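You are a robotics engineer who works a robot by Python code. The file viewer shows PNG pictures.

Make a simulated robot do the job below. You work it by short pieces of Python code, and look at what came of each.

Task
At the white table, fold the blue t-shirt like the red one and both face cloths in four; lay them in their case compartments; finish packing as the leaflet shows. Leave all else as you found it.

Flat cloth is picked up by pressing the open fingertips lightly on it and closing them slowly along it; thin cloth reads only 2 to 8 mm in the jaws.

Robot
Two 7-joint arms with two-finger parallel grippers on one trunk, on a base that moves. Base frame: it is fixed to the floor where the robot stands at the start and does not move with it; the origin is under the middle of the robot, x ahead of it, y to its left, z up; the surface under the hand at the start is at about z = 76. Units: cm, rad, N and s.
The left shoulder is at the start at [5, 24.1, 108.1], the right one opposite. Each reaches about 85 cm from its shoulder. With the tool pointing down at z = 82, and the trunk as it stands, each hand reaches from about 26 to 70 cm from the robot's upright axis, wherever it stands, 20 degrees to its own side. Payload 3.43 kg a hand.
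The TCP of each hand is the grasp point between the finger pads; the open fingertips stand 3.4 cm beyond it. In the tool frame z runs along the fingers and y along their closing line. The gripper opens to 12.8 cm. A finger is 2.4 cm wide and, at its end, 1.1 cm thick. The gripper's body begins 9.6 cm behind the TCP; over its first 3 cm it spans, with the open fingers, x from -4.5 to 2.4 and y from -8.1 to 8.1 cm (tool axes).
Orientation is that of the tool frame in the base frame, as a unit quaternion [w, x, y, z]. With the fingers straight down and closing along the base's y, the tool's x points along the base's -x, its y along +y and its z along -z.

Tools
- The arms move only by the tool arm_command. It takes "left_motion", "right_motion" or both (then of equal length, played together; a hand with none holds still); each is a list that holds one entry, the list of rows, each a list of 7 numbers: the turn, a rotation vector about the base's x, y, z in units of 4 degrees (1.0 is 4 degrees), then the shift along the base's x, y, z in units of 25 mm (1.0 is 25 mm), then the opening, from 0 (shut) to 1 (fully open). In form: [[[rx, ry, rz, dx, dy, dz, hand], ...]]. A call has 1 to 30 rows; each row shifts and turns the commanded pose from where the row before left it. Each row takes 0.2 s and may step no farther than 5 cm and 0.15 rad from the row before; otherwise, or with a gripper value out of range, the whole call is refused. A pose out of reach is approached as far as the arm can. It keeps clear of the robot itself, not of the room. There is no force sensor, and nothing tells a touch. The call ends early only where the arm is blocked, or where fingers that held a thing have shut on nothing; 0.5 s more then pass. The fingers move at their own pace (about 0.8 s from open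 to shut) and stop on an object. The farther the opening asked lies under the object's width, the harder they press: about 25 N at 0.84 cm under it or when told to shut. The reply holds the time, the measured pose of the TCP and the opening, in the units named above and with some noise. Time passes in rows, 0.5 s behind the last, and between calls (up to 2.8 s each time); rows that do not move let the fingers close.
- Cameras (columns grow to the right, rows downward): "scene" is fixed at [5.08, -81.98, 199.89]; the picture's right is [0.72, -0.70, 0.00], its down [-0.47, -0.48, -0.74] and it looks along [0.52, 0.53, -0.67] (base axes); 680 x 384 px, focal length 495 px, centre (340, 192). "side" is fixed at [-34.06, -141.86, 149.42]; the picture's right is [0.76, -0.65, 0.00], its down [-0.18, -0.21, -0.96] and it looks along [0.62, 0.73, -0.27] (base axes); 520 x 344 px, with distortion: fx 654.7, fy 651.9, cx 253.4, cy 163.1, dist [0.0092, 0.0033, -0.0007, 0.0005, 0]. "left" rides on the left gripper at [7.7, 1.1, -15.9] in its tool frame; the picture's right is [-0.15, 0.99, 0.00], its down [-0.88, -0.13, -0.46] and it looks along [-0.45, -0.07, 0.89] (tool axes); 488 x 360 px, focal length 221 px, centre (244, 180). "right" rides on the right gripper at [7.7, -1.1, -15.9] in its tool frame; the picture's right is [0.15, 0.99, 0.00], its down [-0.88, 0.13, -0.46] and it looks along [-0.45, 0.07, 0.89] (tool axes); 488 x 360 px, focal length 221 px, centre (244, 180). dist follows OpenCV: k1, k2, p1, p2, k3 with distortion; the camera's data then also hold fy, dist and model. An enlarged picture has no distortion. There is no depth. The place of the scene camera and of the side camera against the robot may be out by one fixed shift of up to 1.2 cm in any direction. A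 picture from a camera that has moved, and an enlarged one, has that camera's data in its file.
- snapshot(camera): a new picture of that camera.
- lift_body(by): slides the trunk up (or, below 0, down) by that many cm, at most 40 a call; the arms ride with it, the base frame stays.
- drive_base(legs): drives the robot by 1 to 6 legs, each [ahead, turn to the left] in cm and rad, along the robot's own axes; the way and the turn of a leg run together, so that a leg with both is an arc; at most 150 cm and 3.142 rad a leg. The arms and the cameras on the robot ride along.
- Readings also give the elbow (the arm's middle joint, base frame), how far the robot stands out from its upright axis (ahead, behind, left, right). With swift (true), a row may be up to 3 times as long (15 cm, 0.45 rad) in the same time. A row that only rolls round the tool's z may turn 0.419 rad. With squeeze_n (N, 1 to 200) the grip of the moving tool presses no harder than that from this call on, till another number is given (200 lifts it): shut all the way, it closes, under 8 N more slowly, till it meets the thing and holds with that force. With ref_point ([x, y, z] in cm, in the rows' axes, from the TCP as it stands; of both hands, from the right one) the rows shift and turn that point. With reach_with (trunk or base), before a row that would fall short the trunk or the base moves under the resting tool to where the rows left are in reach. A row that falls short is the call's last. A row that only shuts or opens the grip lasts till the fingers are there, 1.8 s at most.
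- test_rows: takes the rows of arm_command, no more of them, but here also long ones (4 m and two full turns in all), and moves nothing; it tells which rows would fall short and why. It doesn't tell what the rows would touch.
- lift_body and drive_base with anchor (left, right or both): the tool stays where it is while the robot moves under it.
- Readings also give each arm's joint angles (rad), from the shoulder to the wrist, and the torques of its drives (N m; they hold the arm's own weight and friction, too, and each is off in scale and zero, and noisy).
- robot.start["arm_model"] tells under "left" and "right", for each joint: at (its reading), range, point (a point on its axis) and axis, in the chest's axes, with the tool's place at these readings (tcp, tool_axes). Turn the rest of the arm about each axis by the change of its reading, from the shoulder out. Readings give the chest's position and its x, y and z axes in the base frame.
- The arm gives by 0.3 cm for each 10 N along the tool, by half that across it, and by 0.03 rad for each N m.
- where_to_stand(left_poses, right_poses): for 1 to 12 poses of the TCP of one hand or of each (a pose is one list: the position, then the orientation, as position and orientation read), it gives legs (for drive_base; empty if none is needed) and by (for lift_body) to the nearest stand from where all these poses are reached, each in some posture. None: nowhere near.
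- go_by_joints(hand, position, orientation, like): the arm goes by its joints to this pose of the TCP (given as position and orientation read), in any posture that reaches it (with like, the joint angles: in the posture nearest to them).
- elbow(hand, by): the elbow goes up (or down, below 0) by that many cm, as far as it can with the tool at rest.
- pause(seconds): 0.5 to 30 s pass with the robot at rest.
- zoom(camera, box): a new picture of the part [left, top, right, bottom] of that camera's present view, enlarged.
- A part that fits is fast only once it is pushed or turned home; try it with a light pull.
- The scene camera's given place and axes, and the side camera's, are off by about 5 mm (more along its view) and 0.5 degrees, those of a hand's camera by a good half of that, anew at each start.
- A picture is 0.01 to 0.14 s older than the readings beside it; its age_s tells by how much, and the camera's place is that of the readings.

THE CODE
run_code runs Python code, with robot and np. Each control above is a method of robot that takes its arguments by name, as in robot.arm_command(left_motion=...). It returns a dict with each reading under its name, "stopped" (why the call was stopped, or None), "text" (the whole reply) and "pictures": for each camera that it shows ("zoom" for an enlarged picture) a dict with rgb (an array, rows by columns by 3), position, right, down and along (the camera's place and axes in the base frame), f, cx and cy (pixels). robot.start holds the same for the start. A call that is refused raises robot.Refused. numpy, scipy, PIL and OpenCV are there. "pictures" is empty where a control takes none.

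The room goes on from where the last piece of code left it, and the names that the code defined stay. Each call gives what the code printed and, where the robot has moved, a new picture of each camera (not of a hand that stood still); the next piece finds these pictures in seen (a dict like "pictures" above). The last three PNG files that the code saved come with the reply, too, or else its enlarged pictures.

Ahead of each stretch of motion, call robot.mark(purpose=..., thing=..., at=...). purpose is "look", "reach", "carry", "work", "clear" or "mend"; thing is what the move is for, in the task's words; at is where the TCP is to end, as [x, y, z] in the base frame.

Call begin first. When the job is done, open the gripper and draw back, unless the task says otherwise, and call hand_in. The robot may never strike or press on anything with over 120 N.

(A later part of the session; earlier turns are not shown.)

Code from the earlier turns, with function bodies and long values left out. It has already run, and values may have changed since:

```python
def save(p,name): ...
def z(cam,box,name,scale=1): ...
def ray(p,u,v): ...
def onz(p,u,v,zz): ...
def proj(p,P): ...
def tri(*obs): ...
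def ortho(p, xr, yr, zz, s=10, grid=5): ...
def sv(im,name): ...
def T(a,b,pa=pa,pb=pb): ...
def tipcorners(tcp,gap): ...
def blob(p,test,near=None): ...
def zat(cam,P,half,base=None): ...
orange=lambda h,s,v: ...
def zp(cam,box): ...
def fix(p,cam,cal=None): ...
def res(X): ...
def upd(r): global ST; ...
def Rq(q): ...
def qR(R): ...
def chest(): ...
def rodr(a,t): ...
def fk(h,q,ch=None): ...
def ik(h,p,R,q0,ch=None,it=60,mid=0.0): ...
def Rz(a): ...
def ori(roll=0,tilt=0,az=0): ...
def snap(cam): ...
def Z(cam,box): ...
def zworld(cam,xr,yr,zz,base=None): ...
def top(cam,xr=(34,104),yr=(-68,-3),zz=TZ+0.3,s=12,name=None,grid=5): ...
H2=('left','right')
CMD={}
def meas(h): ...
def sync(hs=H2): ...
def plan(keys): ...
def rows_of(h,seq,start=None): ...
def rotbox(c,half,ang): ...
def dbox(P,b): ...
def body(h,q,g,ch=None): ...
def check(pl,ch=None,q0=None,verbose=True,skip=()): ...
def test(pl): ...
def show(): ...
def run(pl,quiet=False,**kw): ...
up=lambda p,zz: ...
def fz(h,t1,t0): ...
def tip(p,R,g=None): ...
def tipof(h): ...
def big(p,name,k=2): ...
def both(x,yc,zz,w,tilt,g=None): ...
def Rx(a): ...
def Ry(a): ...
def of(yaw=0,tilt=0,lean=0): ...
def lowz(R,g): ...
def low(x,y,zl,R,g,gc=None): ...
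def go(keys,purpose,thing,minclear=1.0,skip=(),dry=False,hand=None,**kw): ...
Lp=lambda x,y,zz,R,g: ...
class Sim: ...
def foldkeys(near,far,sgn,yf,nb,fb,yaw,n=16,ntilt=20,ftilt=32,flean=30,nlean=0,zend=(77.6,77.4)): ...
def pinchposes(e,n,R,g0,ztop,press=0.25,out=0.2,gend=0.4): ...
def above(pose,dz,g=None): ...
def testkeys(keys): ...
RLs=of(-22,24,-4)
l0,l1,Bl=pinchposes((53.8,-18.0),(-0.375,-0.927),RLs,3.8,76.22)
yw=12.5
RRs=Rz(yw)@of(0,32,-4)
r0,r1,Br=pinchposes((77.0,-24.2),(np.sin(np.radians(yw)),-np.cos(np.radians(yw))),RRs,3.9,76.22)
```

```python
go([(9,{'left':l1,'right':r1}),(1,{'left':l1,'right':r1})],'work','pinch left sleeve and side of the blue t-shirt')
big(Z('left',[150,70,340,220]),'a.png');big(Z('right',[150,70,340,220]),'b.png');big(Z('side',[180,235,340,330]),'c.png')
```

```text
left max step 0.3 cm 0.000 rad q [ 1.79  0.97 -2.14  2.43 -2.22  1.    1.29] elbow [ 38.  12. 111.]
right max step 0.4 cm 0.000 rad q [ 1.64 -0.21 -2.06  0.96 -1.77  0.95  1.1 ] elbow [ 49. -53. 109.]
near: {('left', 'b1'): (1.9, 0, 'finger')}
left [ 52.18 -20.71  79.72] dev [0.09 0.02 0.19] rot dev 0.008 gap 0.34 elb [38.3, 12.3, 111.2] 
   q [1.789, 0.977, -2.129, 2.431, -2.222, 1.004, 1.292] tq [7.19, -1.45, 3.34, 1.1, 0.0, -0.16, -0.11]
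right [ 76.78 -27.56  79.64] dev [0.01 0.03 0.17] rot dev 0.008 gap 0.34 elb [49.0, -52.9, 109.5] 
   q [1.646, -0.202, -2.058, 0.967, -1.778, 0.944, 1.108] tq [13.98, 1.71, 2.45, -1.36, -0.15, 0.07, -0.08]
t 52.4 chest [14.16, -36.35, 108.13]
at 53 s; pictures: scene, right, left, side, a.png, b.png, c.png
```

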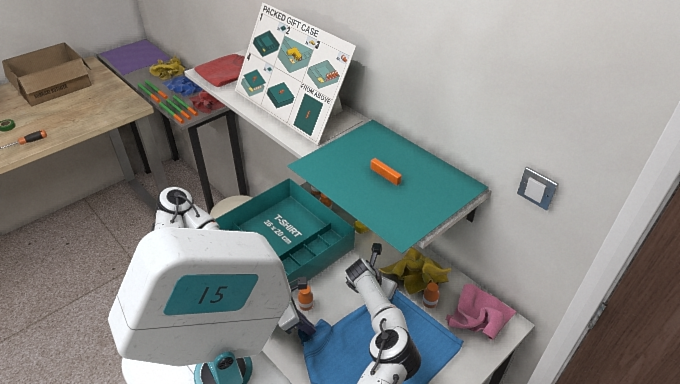

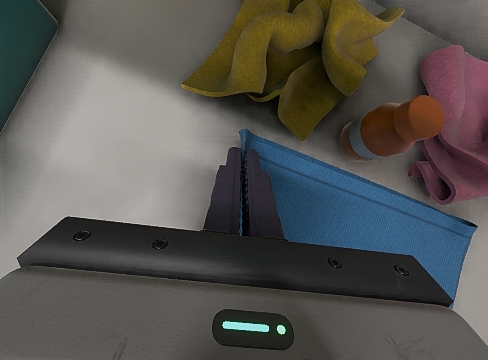

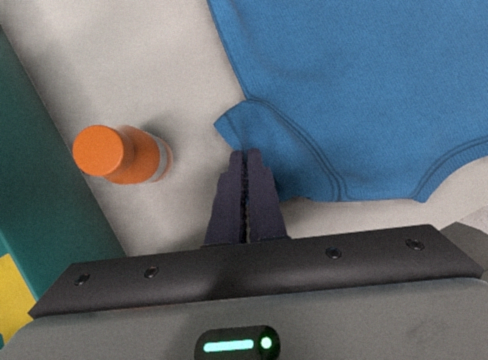

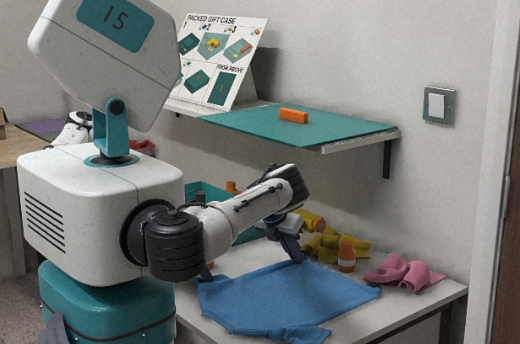

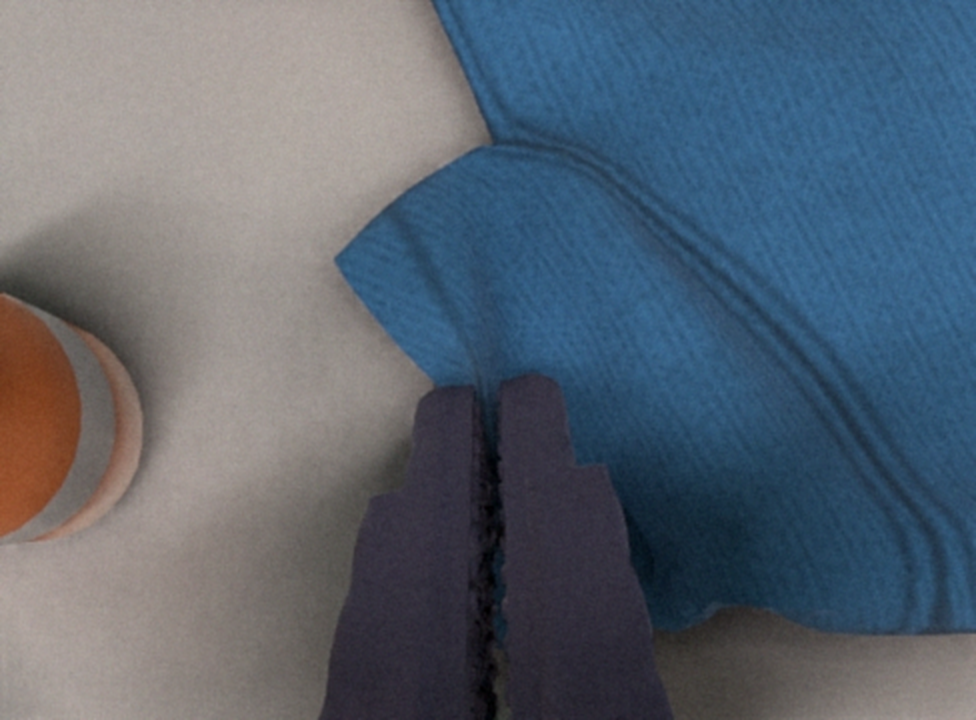

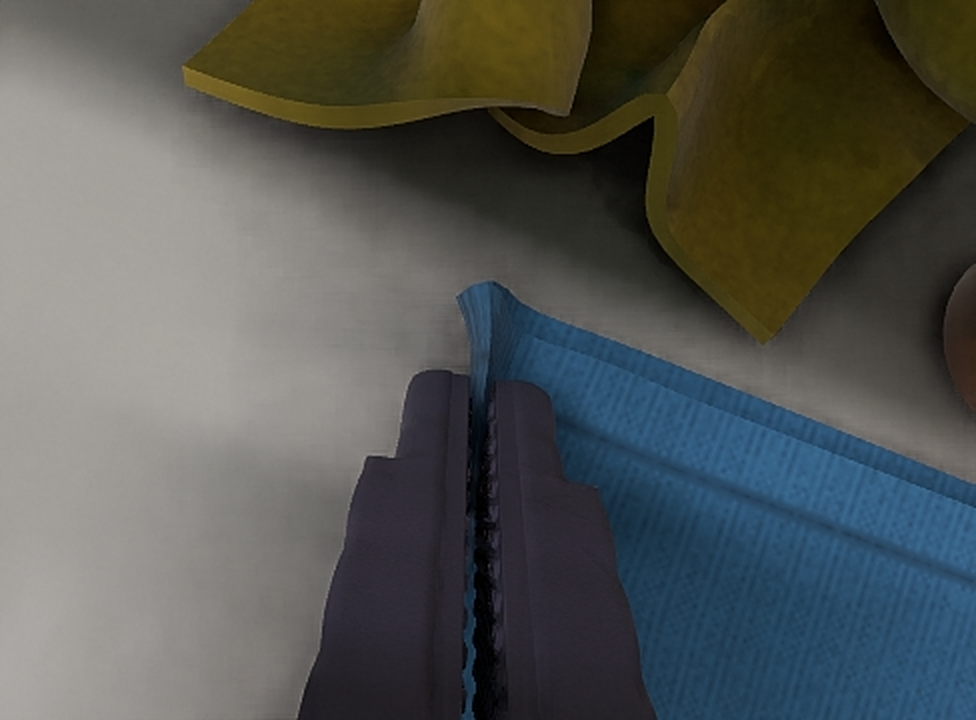

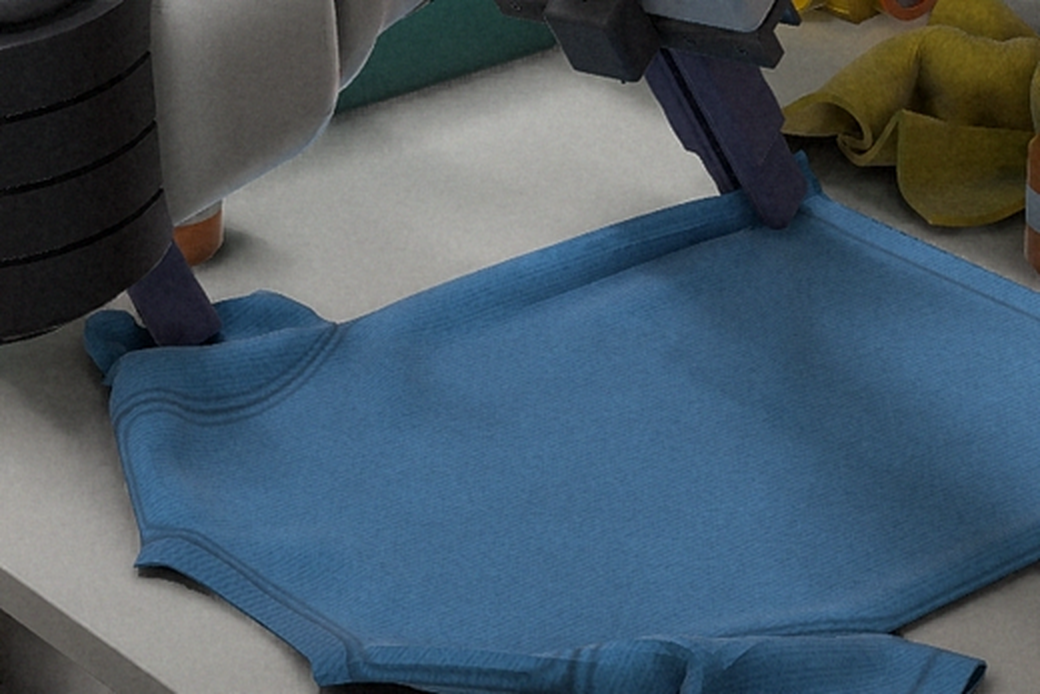

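```python
def cp(P,R,g=None): return tip(np.array(P,float)+1.0*R[:,0],R,g)
def foldkeys(near,far,sgn,yf,nb,fb,nyaw,fyaw,ntilt=24,ftilt=32,flean=30,nlean=-10,zend=(77.6,77.5),nextra=0.0,n=3):
    keys=[]
    for t in np.linspace(0,1,7)[1:]:
        a=np.pi*t; d={}
        for h,b,k,ze in((near,nb,0.75,zend[0]),(far,fb,1.0,zend[1])):
            r=abs(b[1]-yf)+(nextra*t if h==near else 0); y=yf+sgn*(r*np.cos(a)+0.3*t); zz=76.4+(ze-76.4)*min(1,2*t)+k*r*np.sin(a)
            if h==near: R=of(nyaw*(1-2*t),ntilt,sgn*(-4+(nlean+4)*t))
            else: R=of(fyaw*(1-1.4*t),ftilt+5*np.sin(a),sgn*(-4+(flean+4)*t))
            d[h]=cp([b[0],y,zz],R)
        keys.append((n,d))
    return keys
print(Bl,Br)
k=foldkeys('left','right',1,-31.1,(52.6,-21.2),(77.7,-27.6),-22,12.5,nextra=0.5)
if go(k,'work','fold the left side of the blue t-shirt'):
    big(Z('side',[180,235,400,344]),'c.png'); top('scene',xr=(32,90),name='b.png',s=14)
```

```text
[ 52.52565413 -21.14830923  76.04298817] [ 77.75661599 -27.61287416  76.06177439]
left max step 1.8 cm 0.043 rad q [ 1.75  0.05 -1.88  1.96 -1.9   1.36  2.41] elbow [ 50. -13. 113.]
right max step 0.9 cm 0.041 rad q [ 1.64  0.3  -2.    1.41 -1.95  0.58  1.65] elbow [ 49. -68. 109.]
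near: {'arms': (4.4, 13, 'cam', 'wrist'), ('right', 'b2'): (3.7, 16, 'finger')}
left [ 52.18 -40.72  81.12] dev [0.02 0.04 0.03] rot dev 0.003 gap 0.34 elb [50.2, -13.0, 112.9] 
   q [1.744, 0.049, -1.88, 1.962, -1.899, 1.365, 2.409] tq [11.5, 0.29, 5.74, -0.23, -0.32, 0.12, -0.03]
right [ 76.83 -35.95  80.48] dev [ 0.08 -0.02 -0.02] rot dev 0.006 gap 0.3 elb [48.9, -68.4, 109.3] 
   q [1.635, 0.304, -1.991, 1.417, -1.969, 0.585, 1.656] tq [16.65, 0.95, 4.95, -0.75, -0.34, -0.32, -0.06]
t 56.9 chest [14.21, -36.33, 108.16]
at 57 s; pictures: scene, right, left, side, c.png, b.png
```

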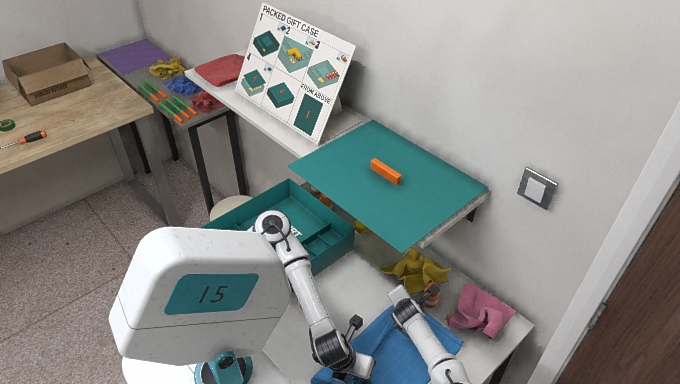

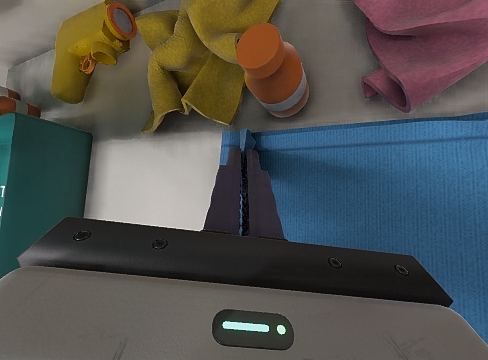

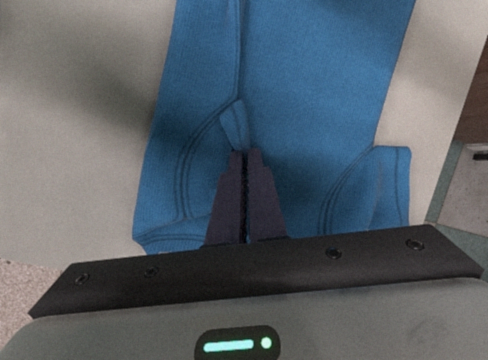

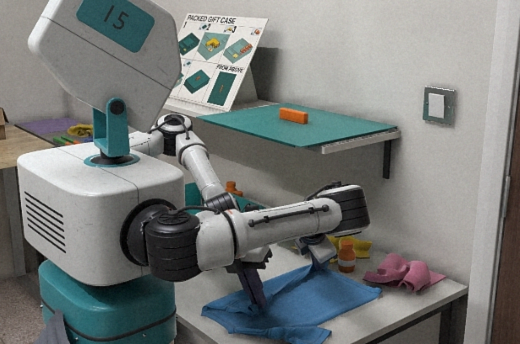

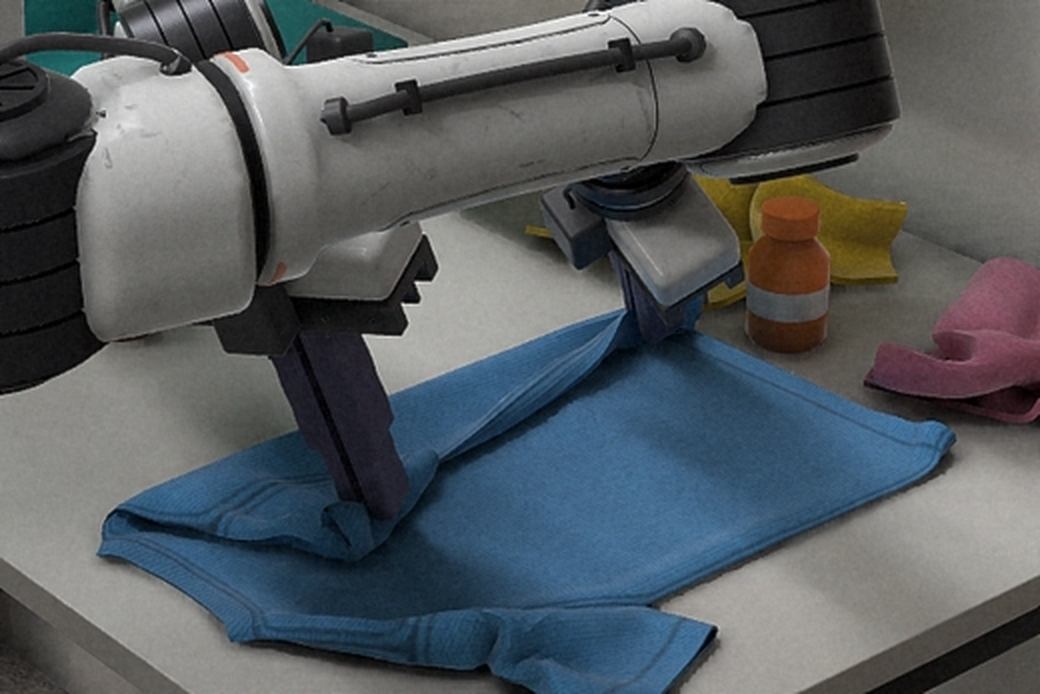

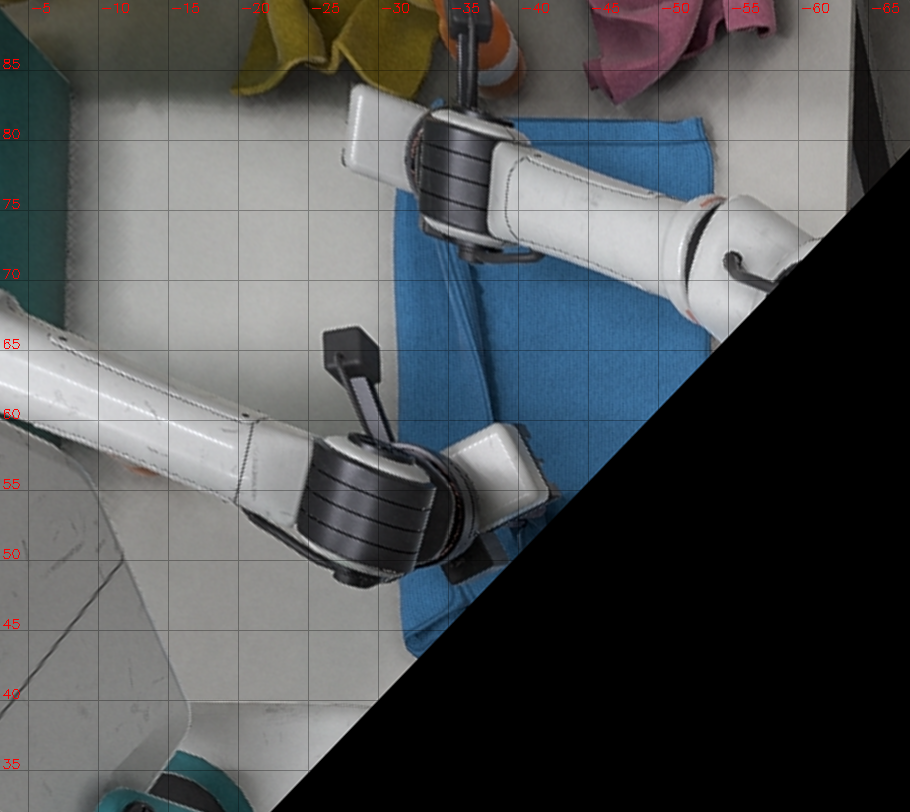

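```python
def lowcp(x,y,zl,R,g):
    p,R_,g_=cp([x,y,0],R,g); t=p+3.4*R[:,2]; p=p+np.array([0,0,zl-lowz(R,g)-t[2]]); return (p,R,g)
k=[(4,{'left':lowcp(53.0,-42.2,77.1,of(22,24,-6),2.4),'right':lowcp(77.7,-35.3,77.0,of(-3,32,10),2.4)}),
   (6,{'left':lowcp(54.6,-47.0,76.85,of(22,24,-6),2.4),'right':lowcp(77.7,-40.3,76.85,of(0,32,-3),2.4)}),
   (4,{'left':lowcp(54.6,-46.5,83,of(15,24,-6),3.8),'right':lowcp(75,-46,81,of(0,32,-3),3.8)})]
if go(k,'clear','left side of the blue t-shirt'):
    big(Z('side',[180,235,400,344]),'c.png'); top('scene',xr=(32,90),name='b.png',s=14)
```

```text
left max step 2.2 cm 0.031 rad q [ 1.82 -0.09 -1.76  1.73 -1.75  1.44  2.15] elbow [ 49. -18. 115.]
right max step 2.4 cm 0.088 rad q [ 1.91  0.3  -2.14  1.59 -1.85  0.99  1.41] elbow [ 48. -68. 117.]
near: {('right', 'b2'): (3.6, 9, 'finger'), 'arms': (-1.6, 13, 'cam', 'fore')}
NOT RUN [('arms', (-1.6, 13, 'cam', 'fore'))]
at 57 s; pictures: scene, side
```

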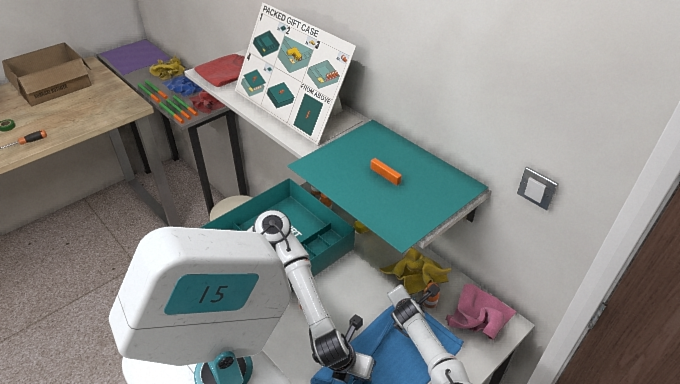

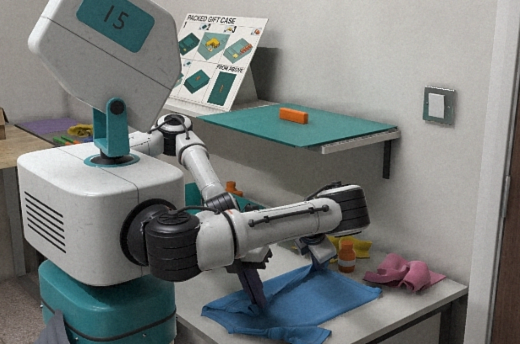

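```python
k=[(4,{'left':lowcp(53.0,-42.2,77.1,of(22,24,-12),2.4),'right':lowcp(77.7,-35.3,77.0,of(-3,32,14),2.4)}),
   (6,{'left':lowcp(54.6,-47.0,76.85,of(22,24,-14),2.4),'right':lowcp(77.7,-40.3,76.85,of(3,32,3),2.4)}),
   (4,{'left':lowcp(54.6,-45.5,80,of(18,24,-14),3.8),'right':lowcp(74,-50,81,of(5,32,3),3.8)}),
   (8,{'left':lowcp(63,-41,84,of(0,28,-6),3.8),'right':lowcp(55,-61,84,of(20,24,4),3.8)})]
if go(k,'clear','left side of the blue t-shirt'):
    big(Z('side',[180,235,400,344]),'c.png'); top('left',xr=(38,90),name='a.png',s=14); top('right',xr=(38,72),yr=(-66,-30),name='b.png',s=22,grid=2)
```

```text
left max step 1.8 cm 0.044 rad q [ 1.85  0.17 -1.84  1.8  -1.86  1.24  1.76] elbow [ 49.  -9. 116.]
right max step 3.4 cm 0.070 rad q [ 2.28  1.27 -2.31  2.35 -1.71  1.01  0.74] elbow [ 28. -90. 114.]
near: {('right', 'b2'): (3.6, 8, 'finger'), 'arms': (1.0, 8, 'cam', 'fore')}
left [ 62.28 -40.66  87.9 ] dev [-0.01 -0.02  0.04] rot dev 0.003 gap 3.86 elb [49.2, -9.5, 116.7] 
   q [1.869, 0.162, -1.857, 1.799, -1.85, 1.223, 1.765] tq [12.3, 0.44, 6.02, -1.34, -0.58, -0.1, -0.07]
right [ 54.57 -61.34  87.74] dev [ 0.01  0.07 -0.04] rot dev 0.005 gap 3.82 elb [27.5, -90.1, 112.3] 
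   q [2.11, 1.304, -2.122, 2.354, -1.742, 1.068, 0.735] tq [7.32, -3.86, 4.18, -0.52, -0.23, -0.32, -0.09]
t 62.4 chest [14.21, -36.33, 108.12]
at 62 s; pictures: scene, right, left, side, c.png, a.png, b.png
```

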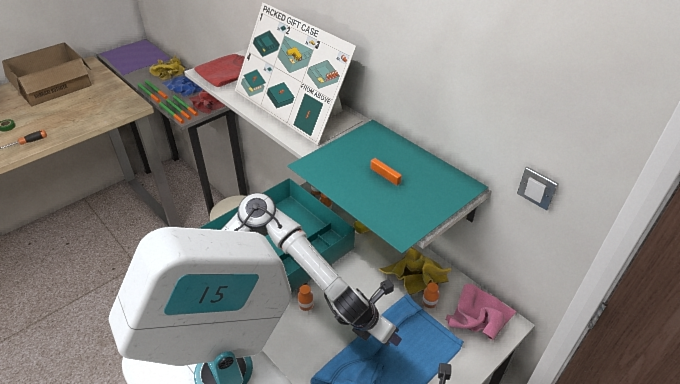

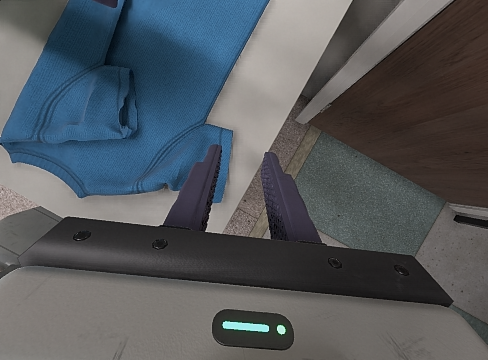

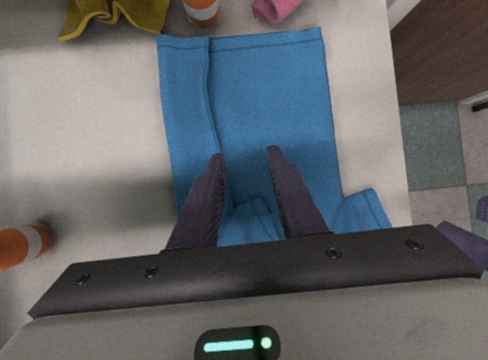

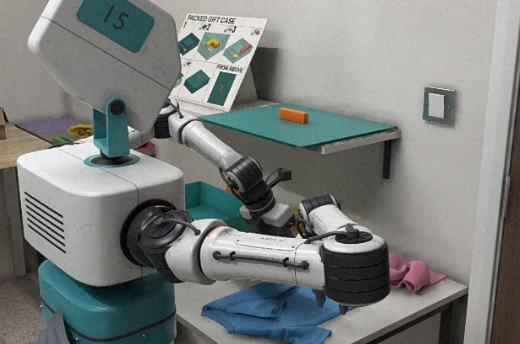

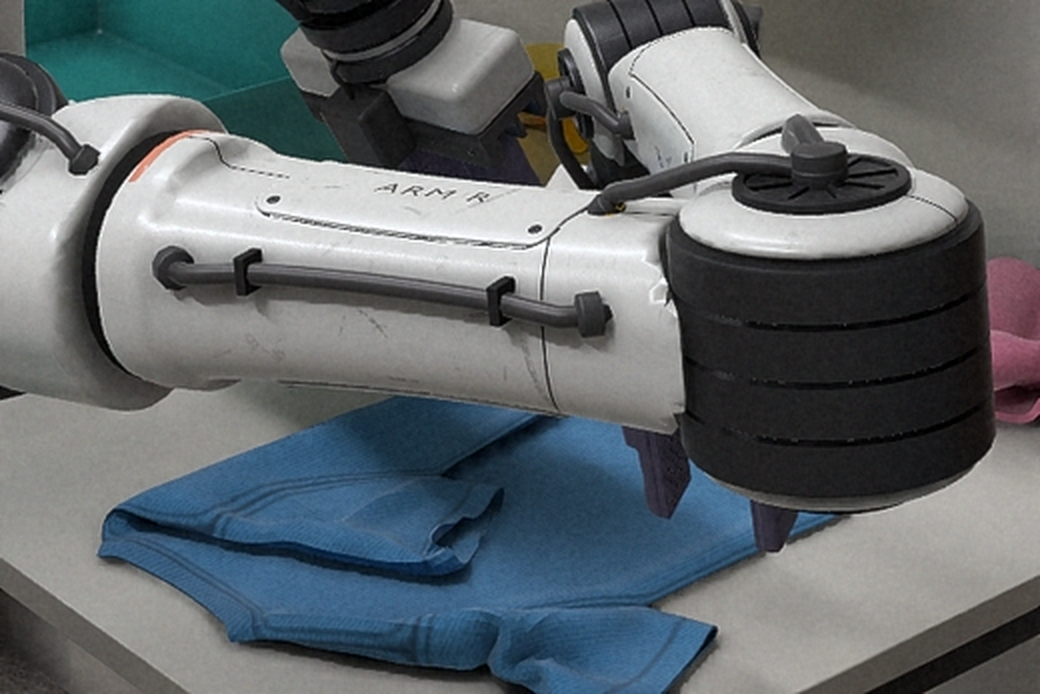

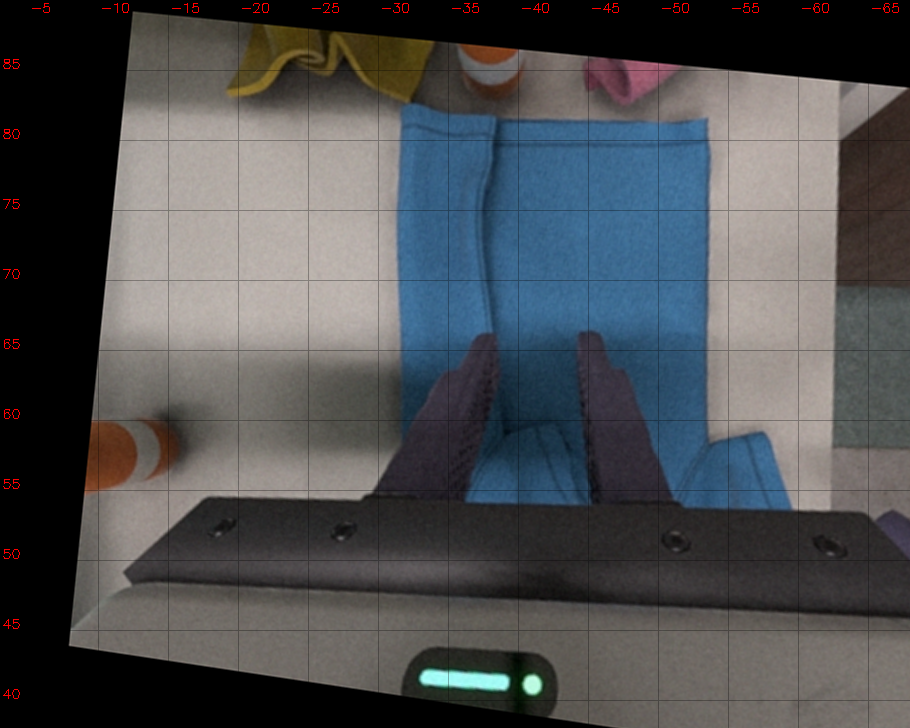

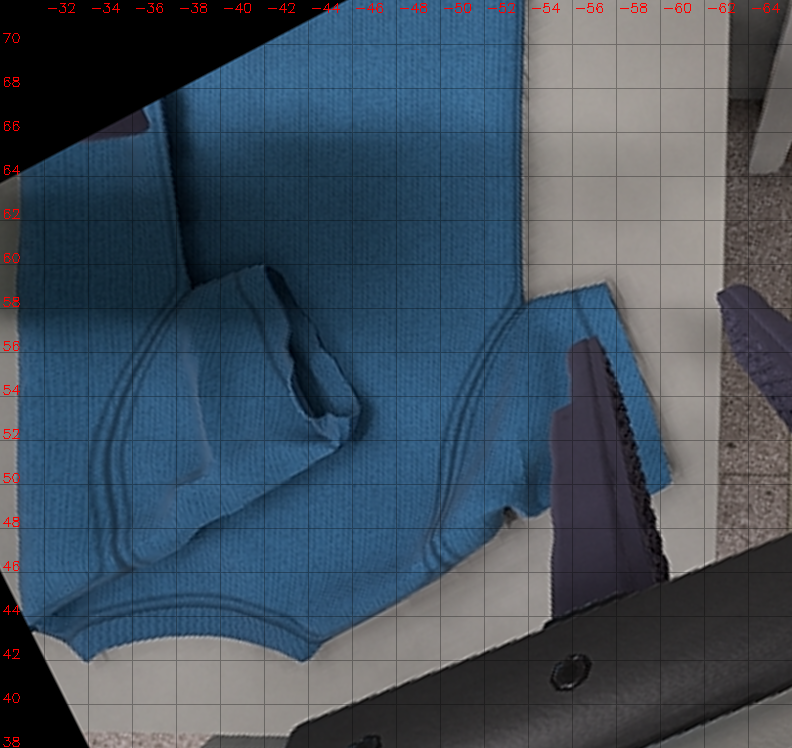

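```python
yw=-13; RLs=Rz(yw)@of(0,32,4); RRs=Rz(18)@of(0,24,4)
l0,l1,Bl=pinchposes((77.0,-53.7),(-np.sin(np.radians(yw)),np.cos(np.radians(yw))),RLs,3.9,76.22)
r0,r1,Br=pinchposes((54.0,-59.25),(-0.31,0.95),RRs,3.8,76.22)
print(Bl,Br)
if go([(7,{'left':above(l0,2.5),'right':above(r0,3)}),(3,{'left':l0,'right':r0})],'reach','right sleeve and side of the blue t-shirt'):
    big(Z('left',[150,70,340,220]),'a.png');big(Z('right',[150,70,340,220]),'b.png')
```

```text
[ 77.78636974 -50.29385843  76.06177439] [ 52.9485815  -56.02101067  76.03719788]
left max step 4.3 cm 0.042 rad q [ 1.38 -0.38 -1.57  0.63 -2.22  1.15  0.91] elbow [ 47. -26. 103.]
right max step 1.1 cm 0.006 rad q [ 1.88  1.13 -2.22  2.37 -2.1   0.94  1.09] elbow [ 33. -88. 111.]
near: {'arms': (5.1, 7, 'wrist', 'cam')}
NOT RUN ["left hand would fall short: row 6, 7 (row 6: the arm would meet the robot's body; short by 1.2 cm and 0.035 rad; no clear posture reaches the last pose from here; it does with the base 10.0 cm ahead and 0.0 to the left; it does with the tool turned by [-0.052, -0.262, -0.017] rad about the base axes; with reach_with the robot looks for a place from which the rows are in reach)"]
at 62 s; pictures: scene, side
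```

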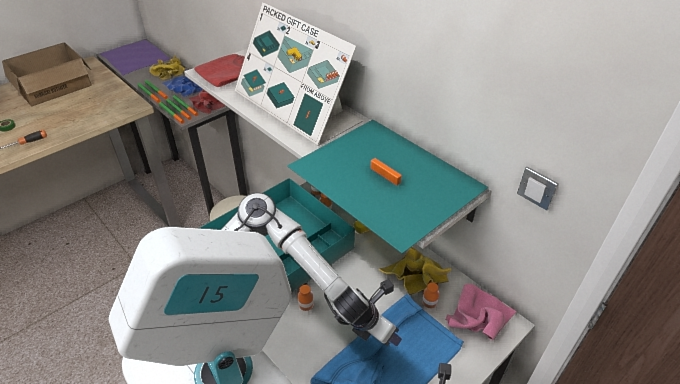

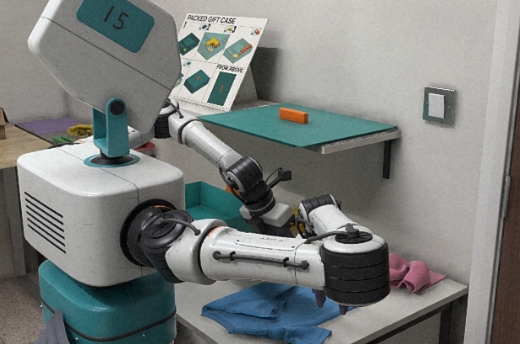

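```python
for yw,tl_ in((-16,38),(-20,36),(-20,40),(-24,36)):
    RLs=Rz(yw)@of(0,tl_,4)
    l0,l1,Bl=pinchposes((76.6,-53.7),(-np.sin(np.radians(yw)),np.cos(np.radians(yw))),RLs,3.9,76.22)
    k=[(8,{'left':above(l0,2.5),'right':above(r0,3)}),(3,{'left':l0,'right':r0})]
    print(yw,tl_,Bl,testkeys(k)[:160]); check(plan(k))
```

```text
-16 38 [ 77.56355573 -50.33968184  76.07888106] every row is in reach
left max step 3.7 cm 0.046 rad q [ 1.57 -0.31 -2.01  0.89 -1.97  0.94  1.19] elbow [ 48. -24. 107.]
right max step 1.1 cm 0.005 rad q [ 1.88  1.13 -2.22  2.37 -2.1   0.94  1.09] elbow [ 33. -88. 111.]
near: {'arms': (4.2, 10, 'wrist', 'cam')}
-20 36 [ 77.7956125  -50.41508165  76.07331939] every row is in reach
left max step 3.8 cm 0.051 rad q [ 1.56 -0.29 -1.98  0.87 -1.91  0.92  1.05] elbow [ 49. -23. 107.]
right max step 1.1 cm 0.005 rad q [ 1.88  1.13 -2.22  2.37 -2.1   0.94  1.09] elbow [ 33. -88. 111.]
near: {'arms': (5.5, 10, 'wrist', 'cam')}
-20 40 [ 77.7956125  -50.41508165  76.08429307] every row is in reach
left max step 3.7 cm 0.055 rad q [ 1.58 -0.26 -2.02  0.98 -2.03  0.88  1.2 ] elbow [ 49. -22. 108.]
right max step 1.1 cm 0.005 rad q [ 1.88  1.13 -2.22  2.37 -2.1   0.94  1.09] elbow [ 33. -88. 111.]
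near: {'arms': (5.0, 9, 'wrist', 'cam')}
-24 36 [ 78.02184437 -50.50648526  76.07331939] every row is in reach
left max step 3.8 cm 0.059 rad q [ 1.56 -0.26 -1.97  0.9  -1.91  0.88  0.98] elbow [ 49. -22. 107.]
right max step 1.1 cm 0.005 rad q [ 1.88  1.13 -2.22  2.37 -2.1   0.94  1.09] elbow [ 33. -88. 111.]
near: {}
at 62 s; pictures: scene, side
```

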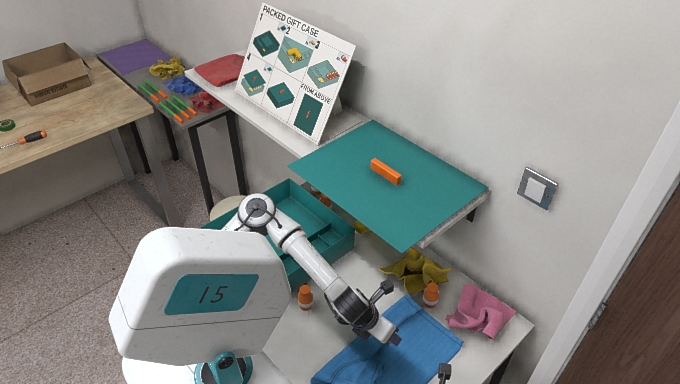

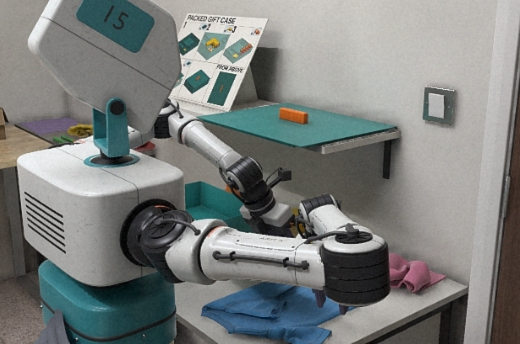

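```python
yw=-19; RLs=Rz(yw)@of(0,36,4)
l0,l1,Bl=pinchposes((76.6,-53.7),(-np.sin(np.radians(yw)),np.cos(np.radians(yw))),RLs,4.0,76.22)
if go([(8,{'left':above(l0,2.5),'right':above(r0,3)}),(3,{'left':l0,'right':r0})],'reach','right sleeve and side of the blue t-shirt'):
    dz=[meas(h)[0][2]-CMD[h][0][2] for h in H2]
    big(Z('left',[150,70,340,220]),'c.png')
    if min(dz)>0.08:
        go([(9,{'left':l1,'right':r1}),(1,{'left':l1,'right':r1})],'work','pinch right sleeve and side of the blue t-shirt')
    big(Z('left',[150,70,340,220]),'a.png');big(Z('right',[150,70,340,220]),'b.png')
```

```text
left max step 3.8 cm 0.050 rad q [ 1.56 -0.3  -1.98  0.86 -1.91  0.93  1.07] elbow [ 48. -23. 107.]
right max step 1.1 cm 0.005 rad q [ 1.88  1.13 -2.22  2.37 -2.1   0.94  1.09] elbow [ 33. -88. 111.]
near: {'arms': (5.3, 10, 'wrist', 'cam')}
left [ 75.83 -51.91  79.55] dev [-0.16 -0.08  0.27] rot dev 0.009 gap 4.14 elb [48.5, -23.3, 107.1] 
   q [1.56, -0.29, -1.972, 0.878, -1.939, 0.932, 1.082] tq [12.19, 0.22, 3.16, -0.97, -0.09, -0.02, -0.15]
right [ 53.16 -57.91  79.79] dev [0.06 0.1  0.37] rot dev 0.012 gap 3.82 elb [32.6, -88.3, 110.5] 
   q [1.81, 1.152, -2.128, 2.379, -2.107, 0.977, 1.065] tq [5.63, -1.36, 1.06, 0.87, 0.47, 0.25, -0.01]
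t 65.2 chest [14.13, -36.28, 108.17]
left max step 0.4 cm 0.000 rad q [ 1.57 -0.24 -1.97  0.91 -1.93  0.92  1.07] elbow [ 49. -22. 107.]
right max step 0.3 cm 0.000 rad q [ 1.79  1.1  -2.12  2.39 -2.13  0.99  1.14] elbow [ 34. -88. 111.]
near: {'arms': (5.4, 0, 'wrist', 'cam')}
left [ 76.51 -50.23  79.55] dev [-0.06 -0.1   0.15] rot dev 0.007 gap 0.34 elb [49.1, -21.8, 107.4] 
   q [1.571, -0.241, -1.974, 0.923, -1.943, 0.925, 1.079] tq [13.05, -0.39, 3.67, -1.45, -0.26, -0.12, -0.11]
right [ 52.73 -56.32  79.75] dev [0.15 0.08 0.21] rot dev 0.009 gap 0.37 elb [34.1, -87.5, 110.5] 
   q [1.784, 1.1, -2.105, 2.396, -2.136, 1.0, 1.148] tq [6.55, -1.15, 1.7, 1.01, 0.14, 0.02, -0.09]
t 68.0 chest [14.15, -36.32, 108.15]
at 68 s; pictures: scene, right, left, side, c.png, a.png, b.png
```

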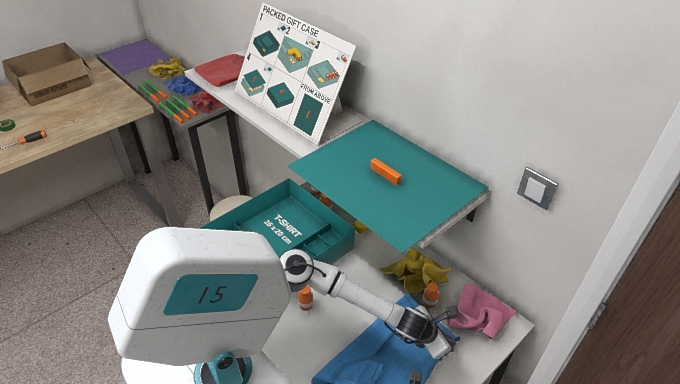

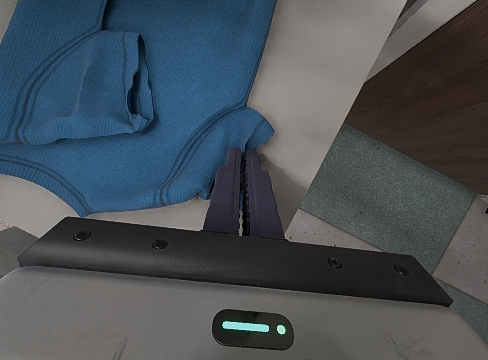

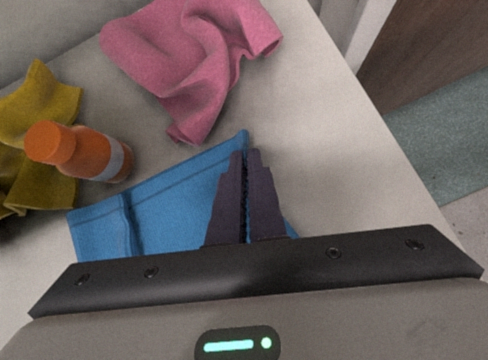

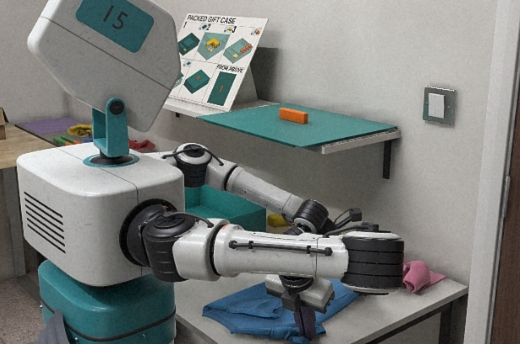

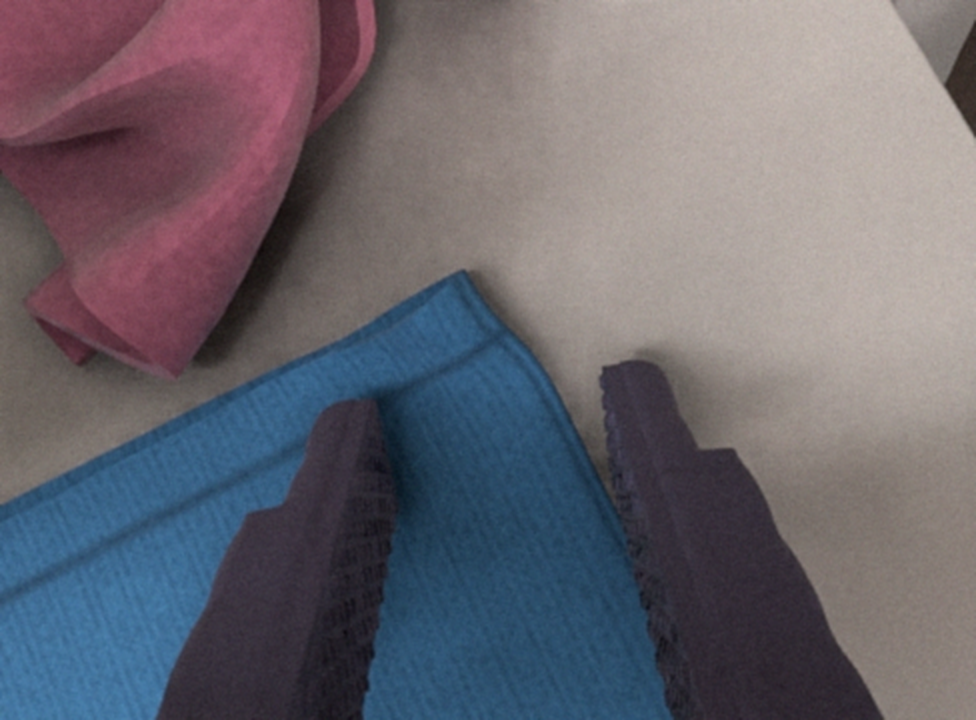

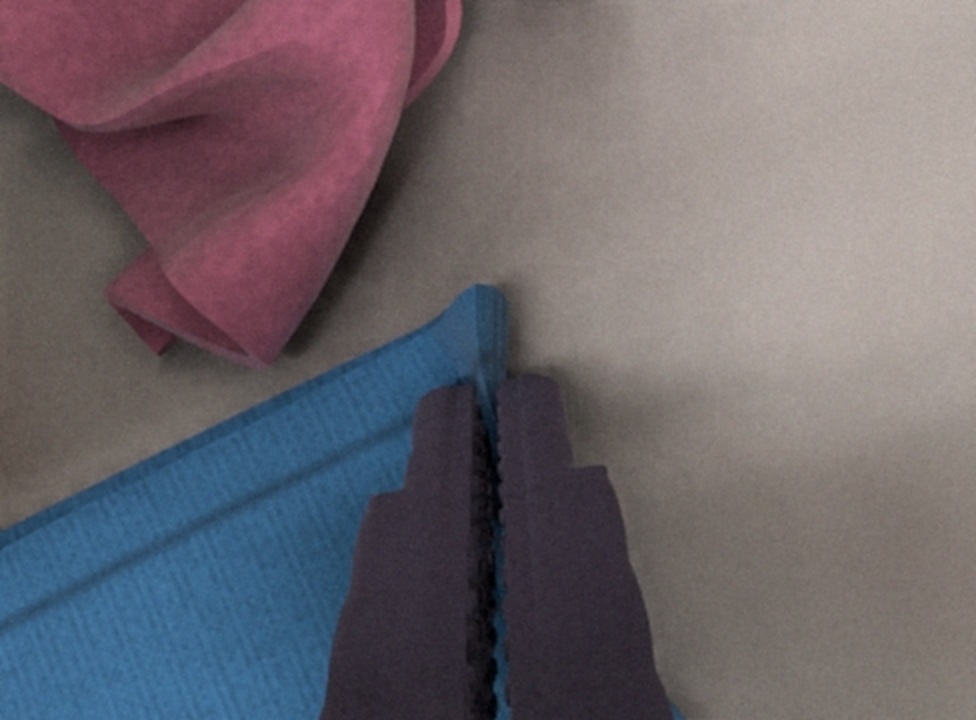

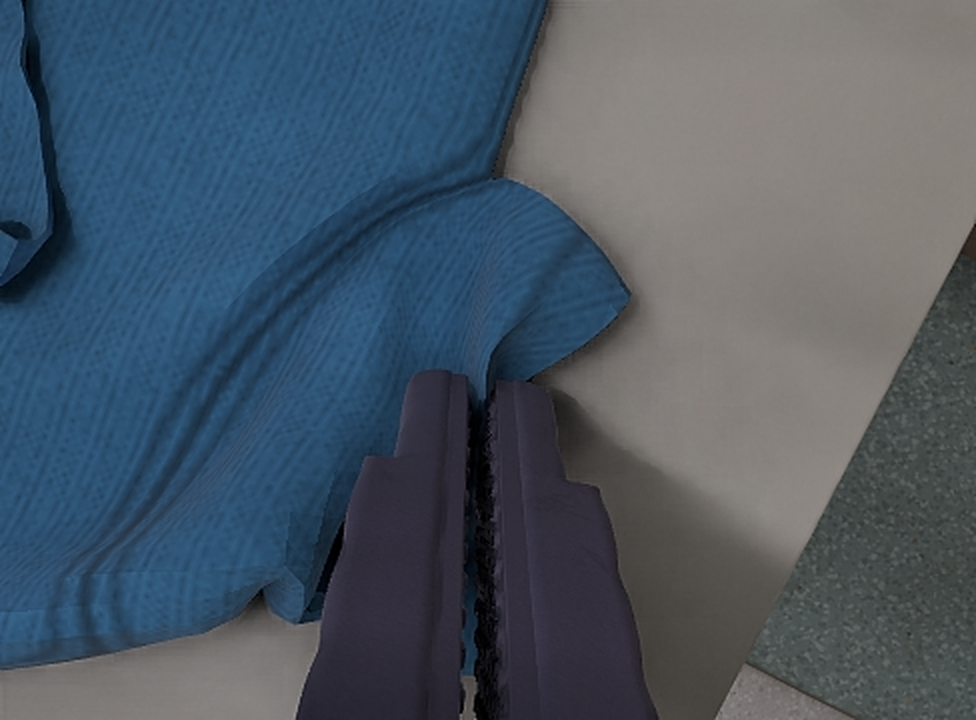

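```python
k=foldkeys('right','left',-1,-47.4,(52.6,-56.0),(77.4,-50.3),18,-19,ftilt=36,nextra=1.0,zend=(78.5,77.5))
if go(k,'work','fold the right side of the blue t-shirt'):
    big(Z('side',[180,235,400,344]),'c.png'); top('scene',xr=(32,90),name='b.png',s=14); top('right',xr=(38,80),yr=(-60,-24),name='a.png',s=20,grid=2,zz=76.8)
```

```text
left max step 0.8 cm 0.045 rad q [ 1.54  0.17 -1.87  1.36 -2.19  0.77  1.87] elbow [ 50.  -9. 107.]
right max step 1.7 cm 0.036 rad q [ 1.76  0.27 -1.89  2.16 -1.97  1.34  2.3 ] elbow [ 49. -67. 113.]
near: {'arms': (3.3, 15, 'wrist', 'cam')}
left [ 76.12 -43.3   80.47] dev [-0.1  -0.03  0.  ] rot dev 0.004 gap 0.32 elb [50.4, -9.2, 106.6] 
   q [1.543, 0.173, -1.864, 1.374, -2.197, 0.777, 1.876] tq [15.29, -0.04, 6.14, -0.36, -0.61, -0.53, -0.05]
right [ 52.17 -38.57  81.91] dev [ 0.02 -0.   -0.07] rot dev 0.008 gap 0.35 elb [48.8, -67.4, 113.1] 
   q [1.761, 0.274, -1.89, 2.161, -1.97, 1.34, 2.3] tq [11.97, 1.57, 4.45, 0.31, -0.26, 0.21, -0.12]
t 72.2 chest [14.22, -36.33, 108.05]
at 76 s; pictures: scene, right, left, side, c.png, b.png, a.png
```

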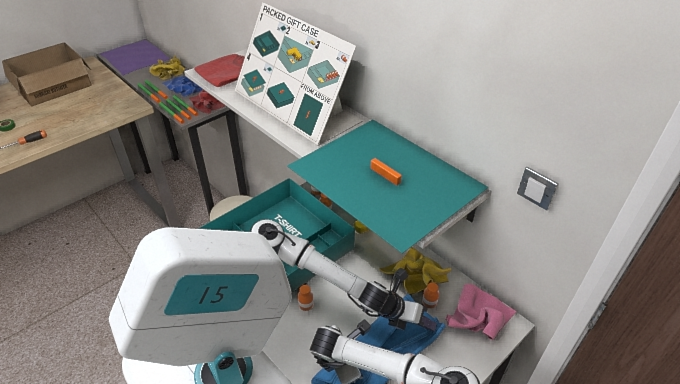

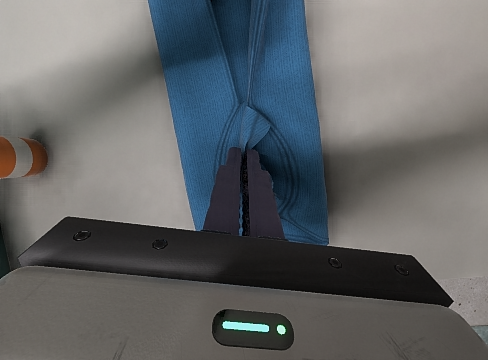

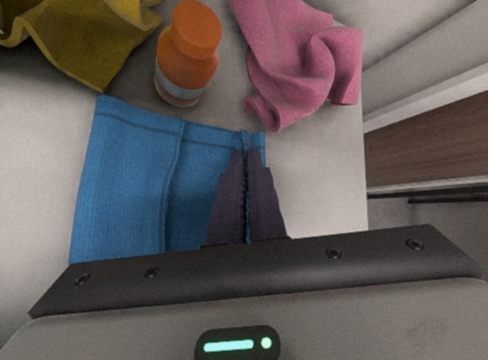

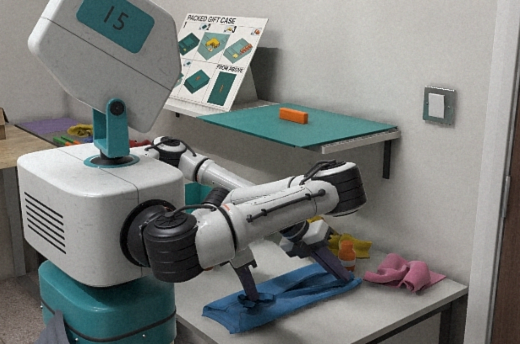

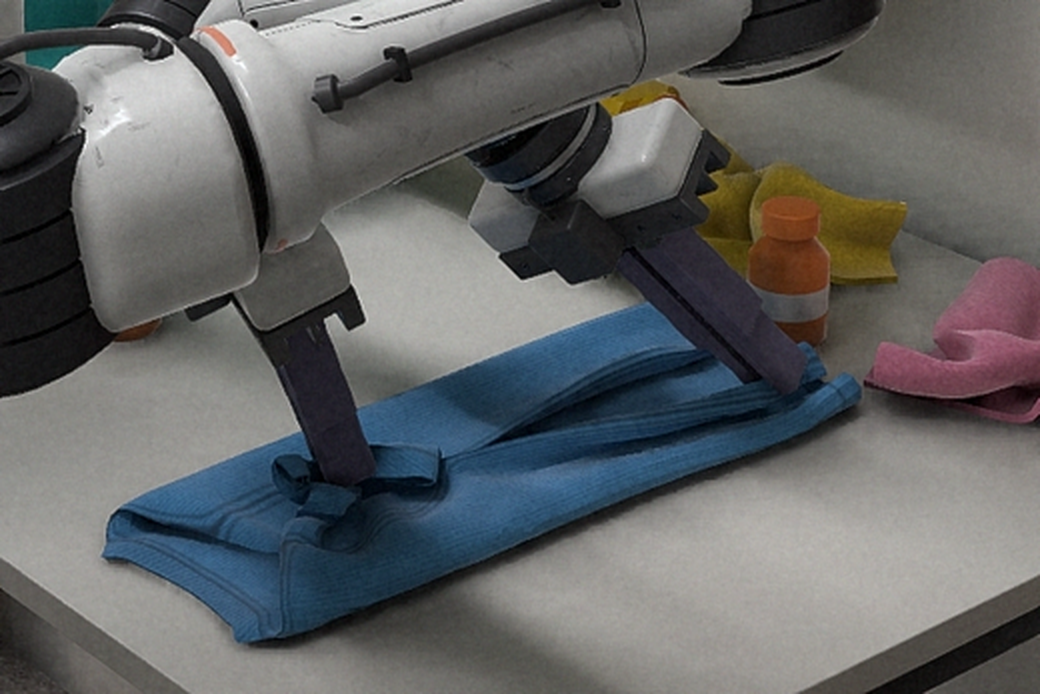

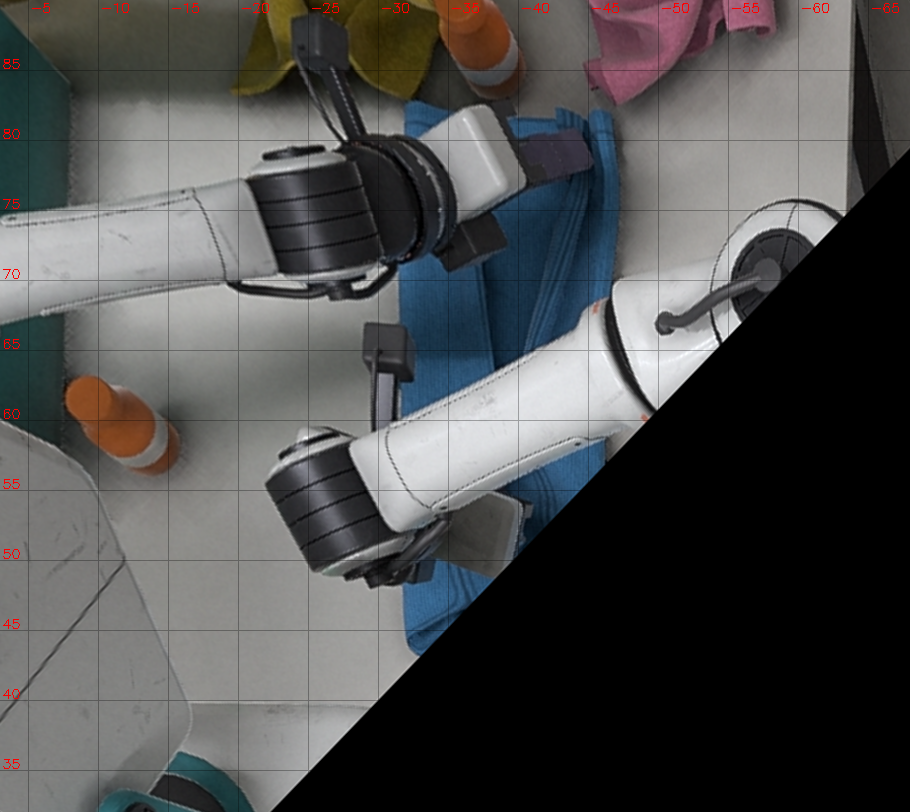

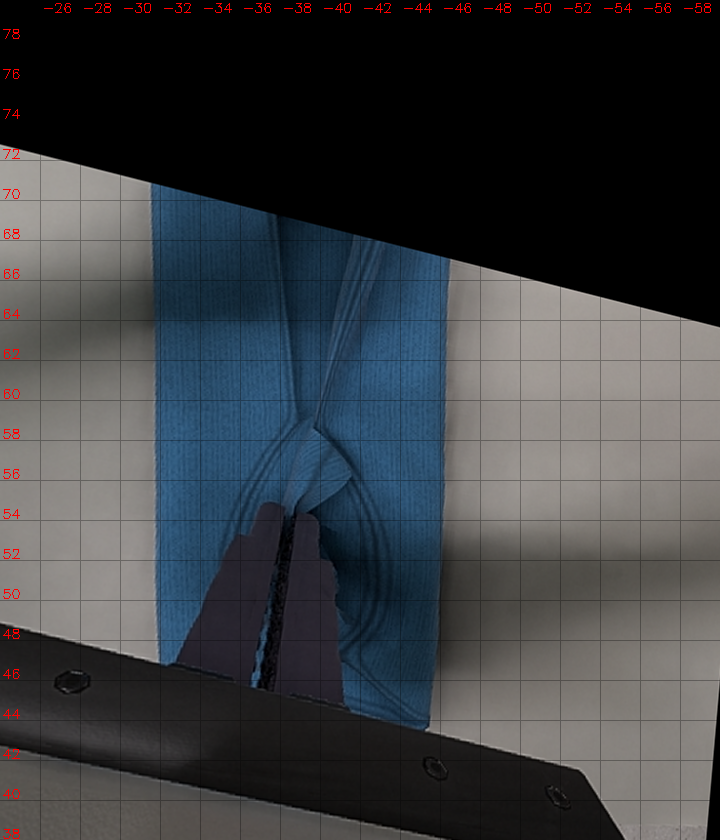

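```python
p=zworld('scene',(70,104),(40,80),112); sv(ortho(p,(70,104),(40,80),112.3,s=22,grid=2),'a.png')
p=zworld('side',(70,104),(40,80),112); big(p,'b.png')
```

```text
at 82 s; pictures: a.png, b.png
```

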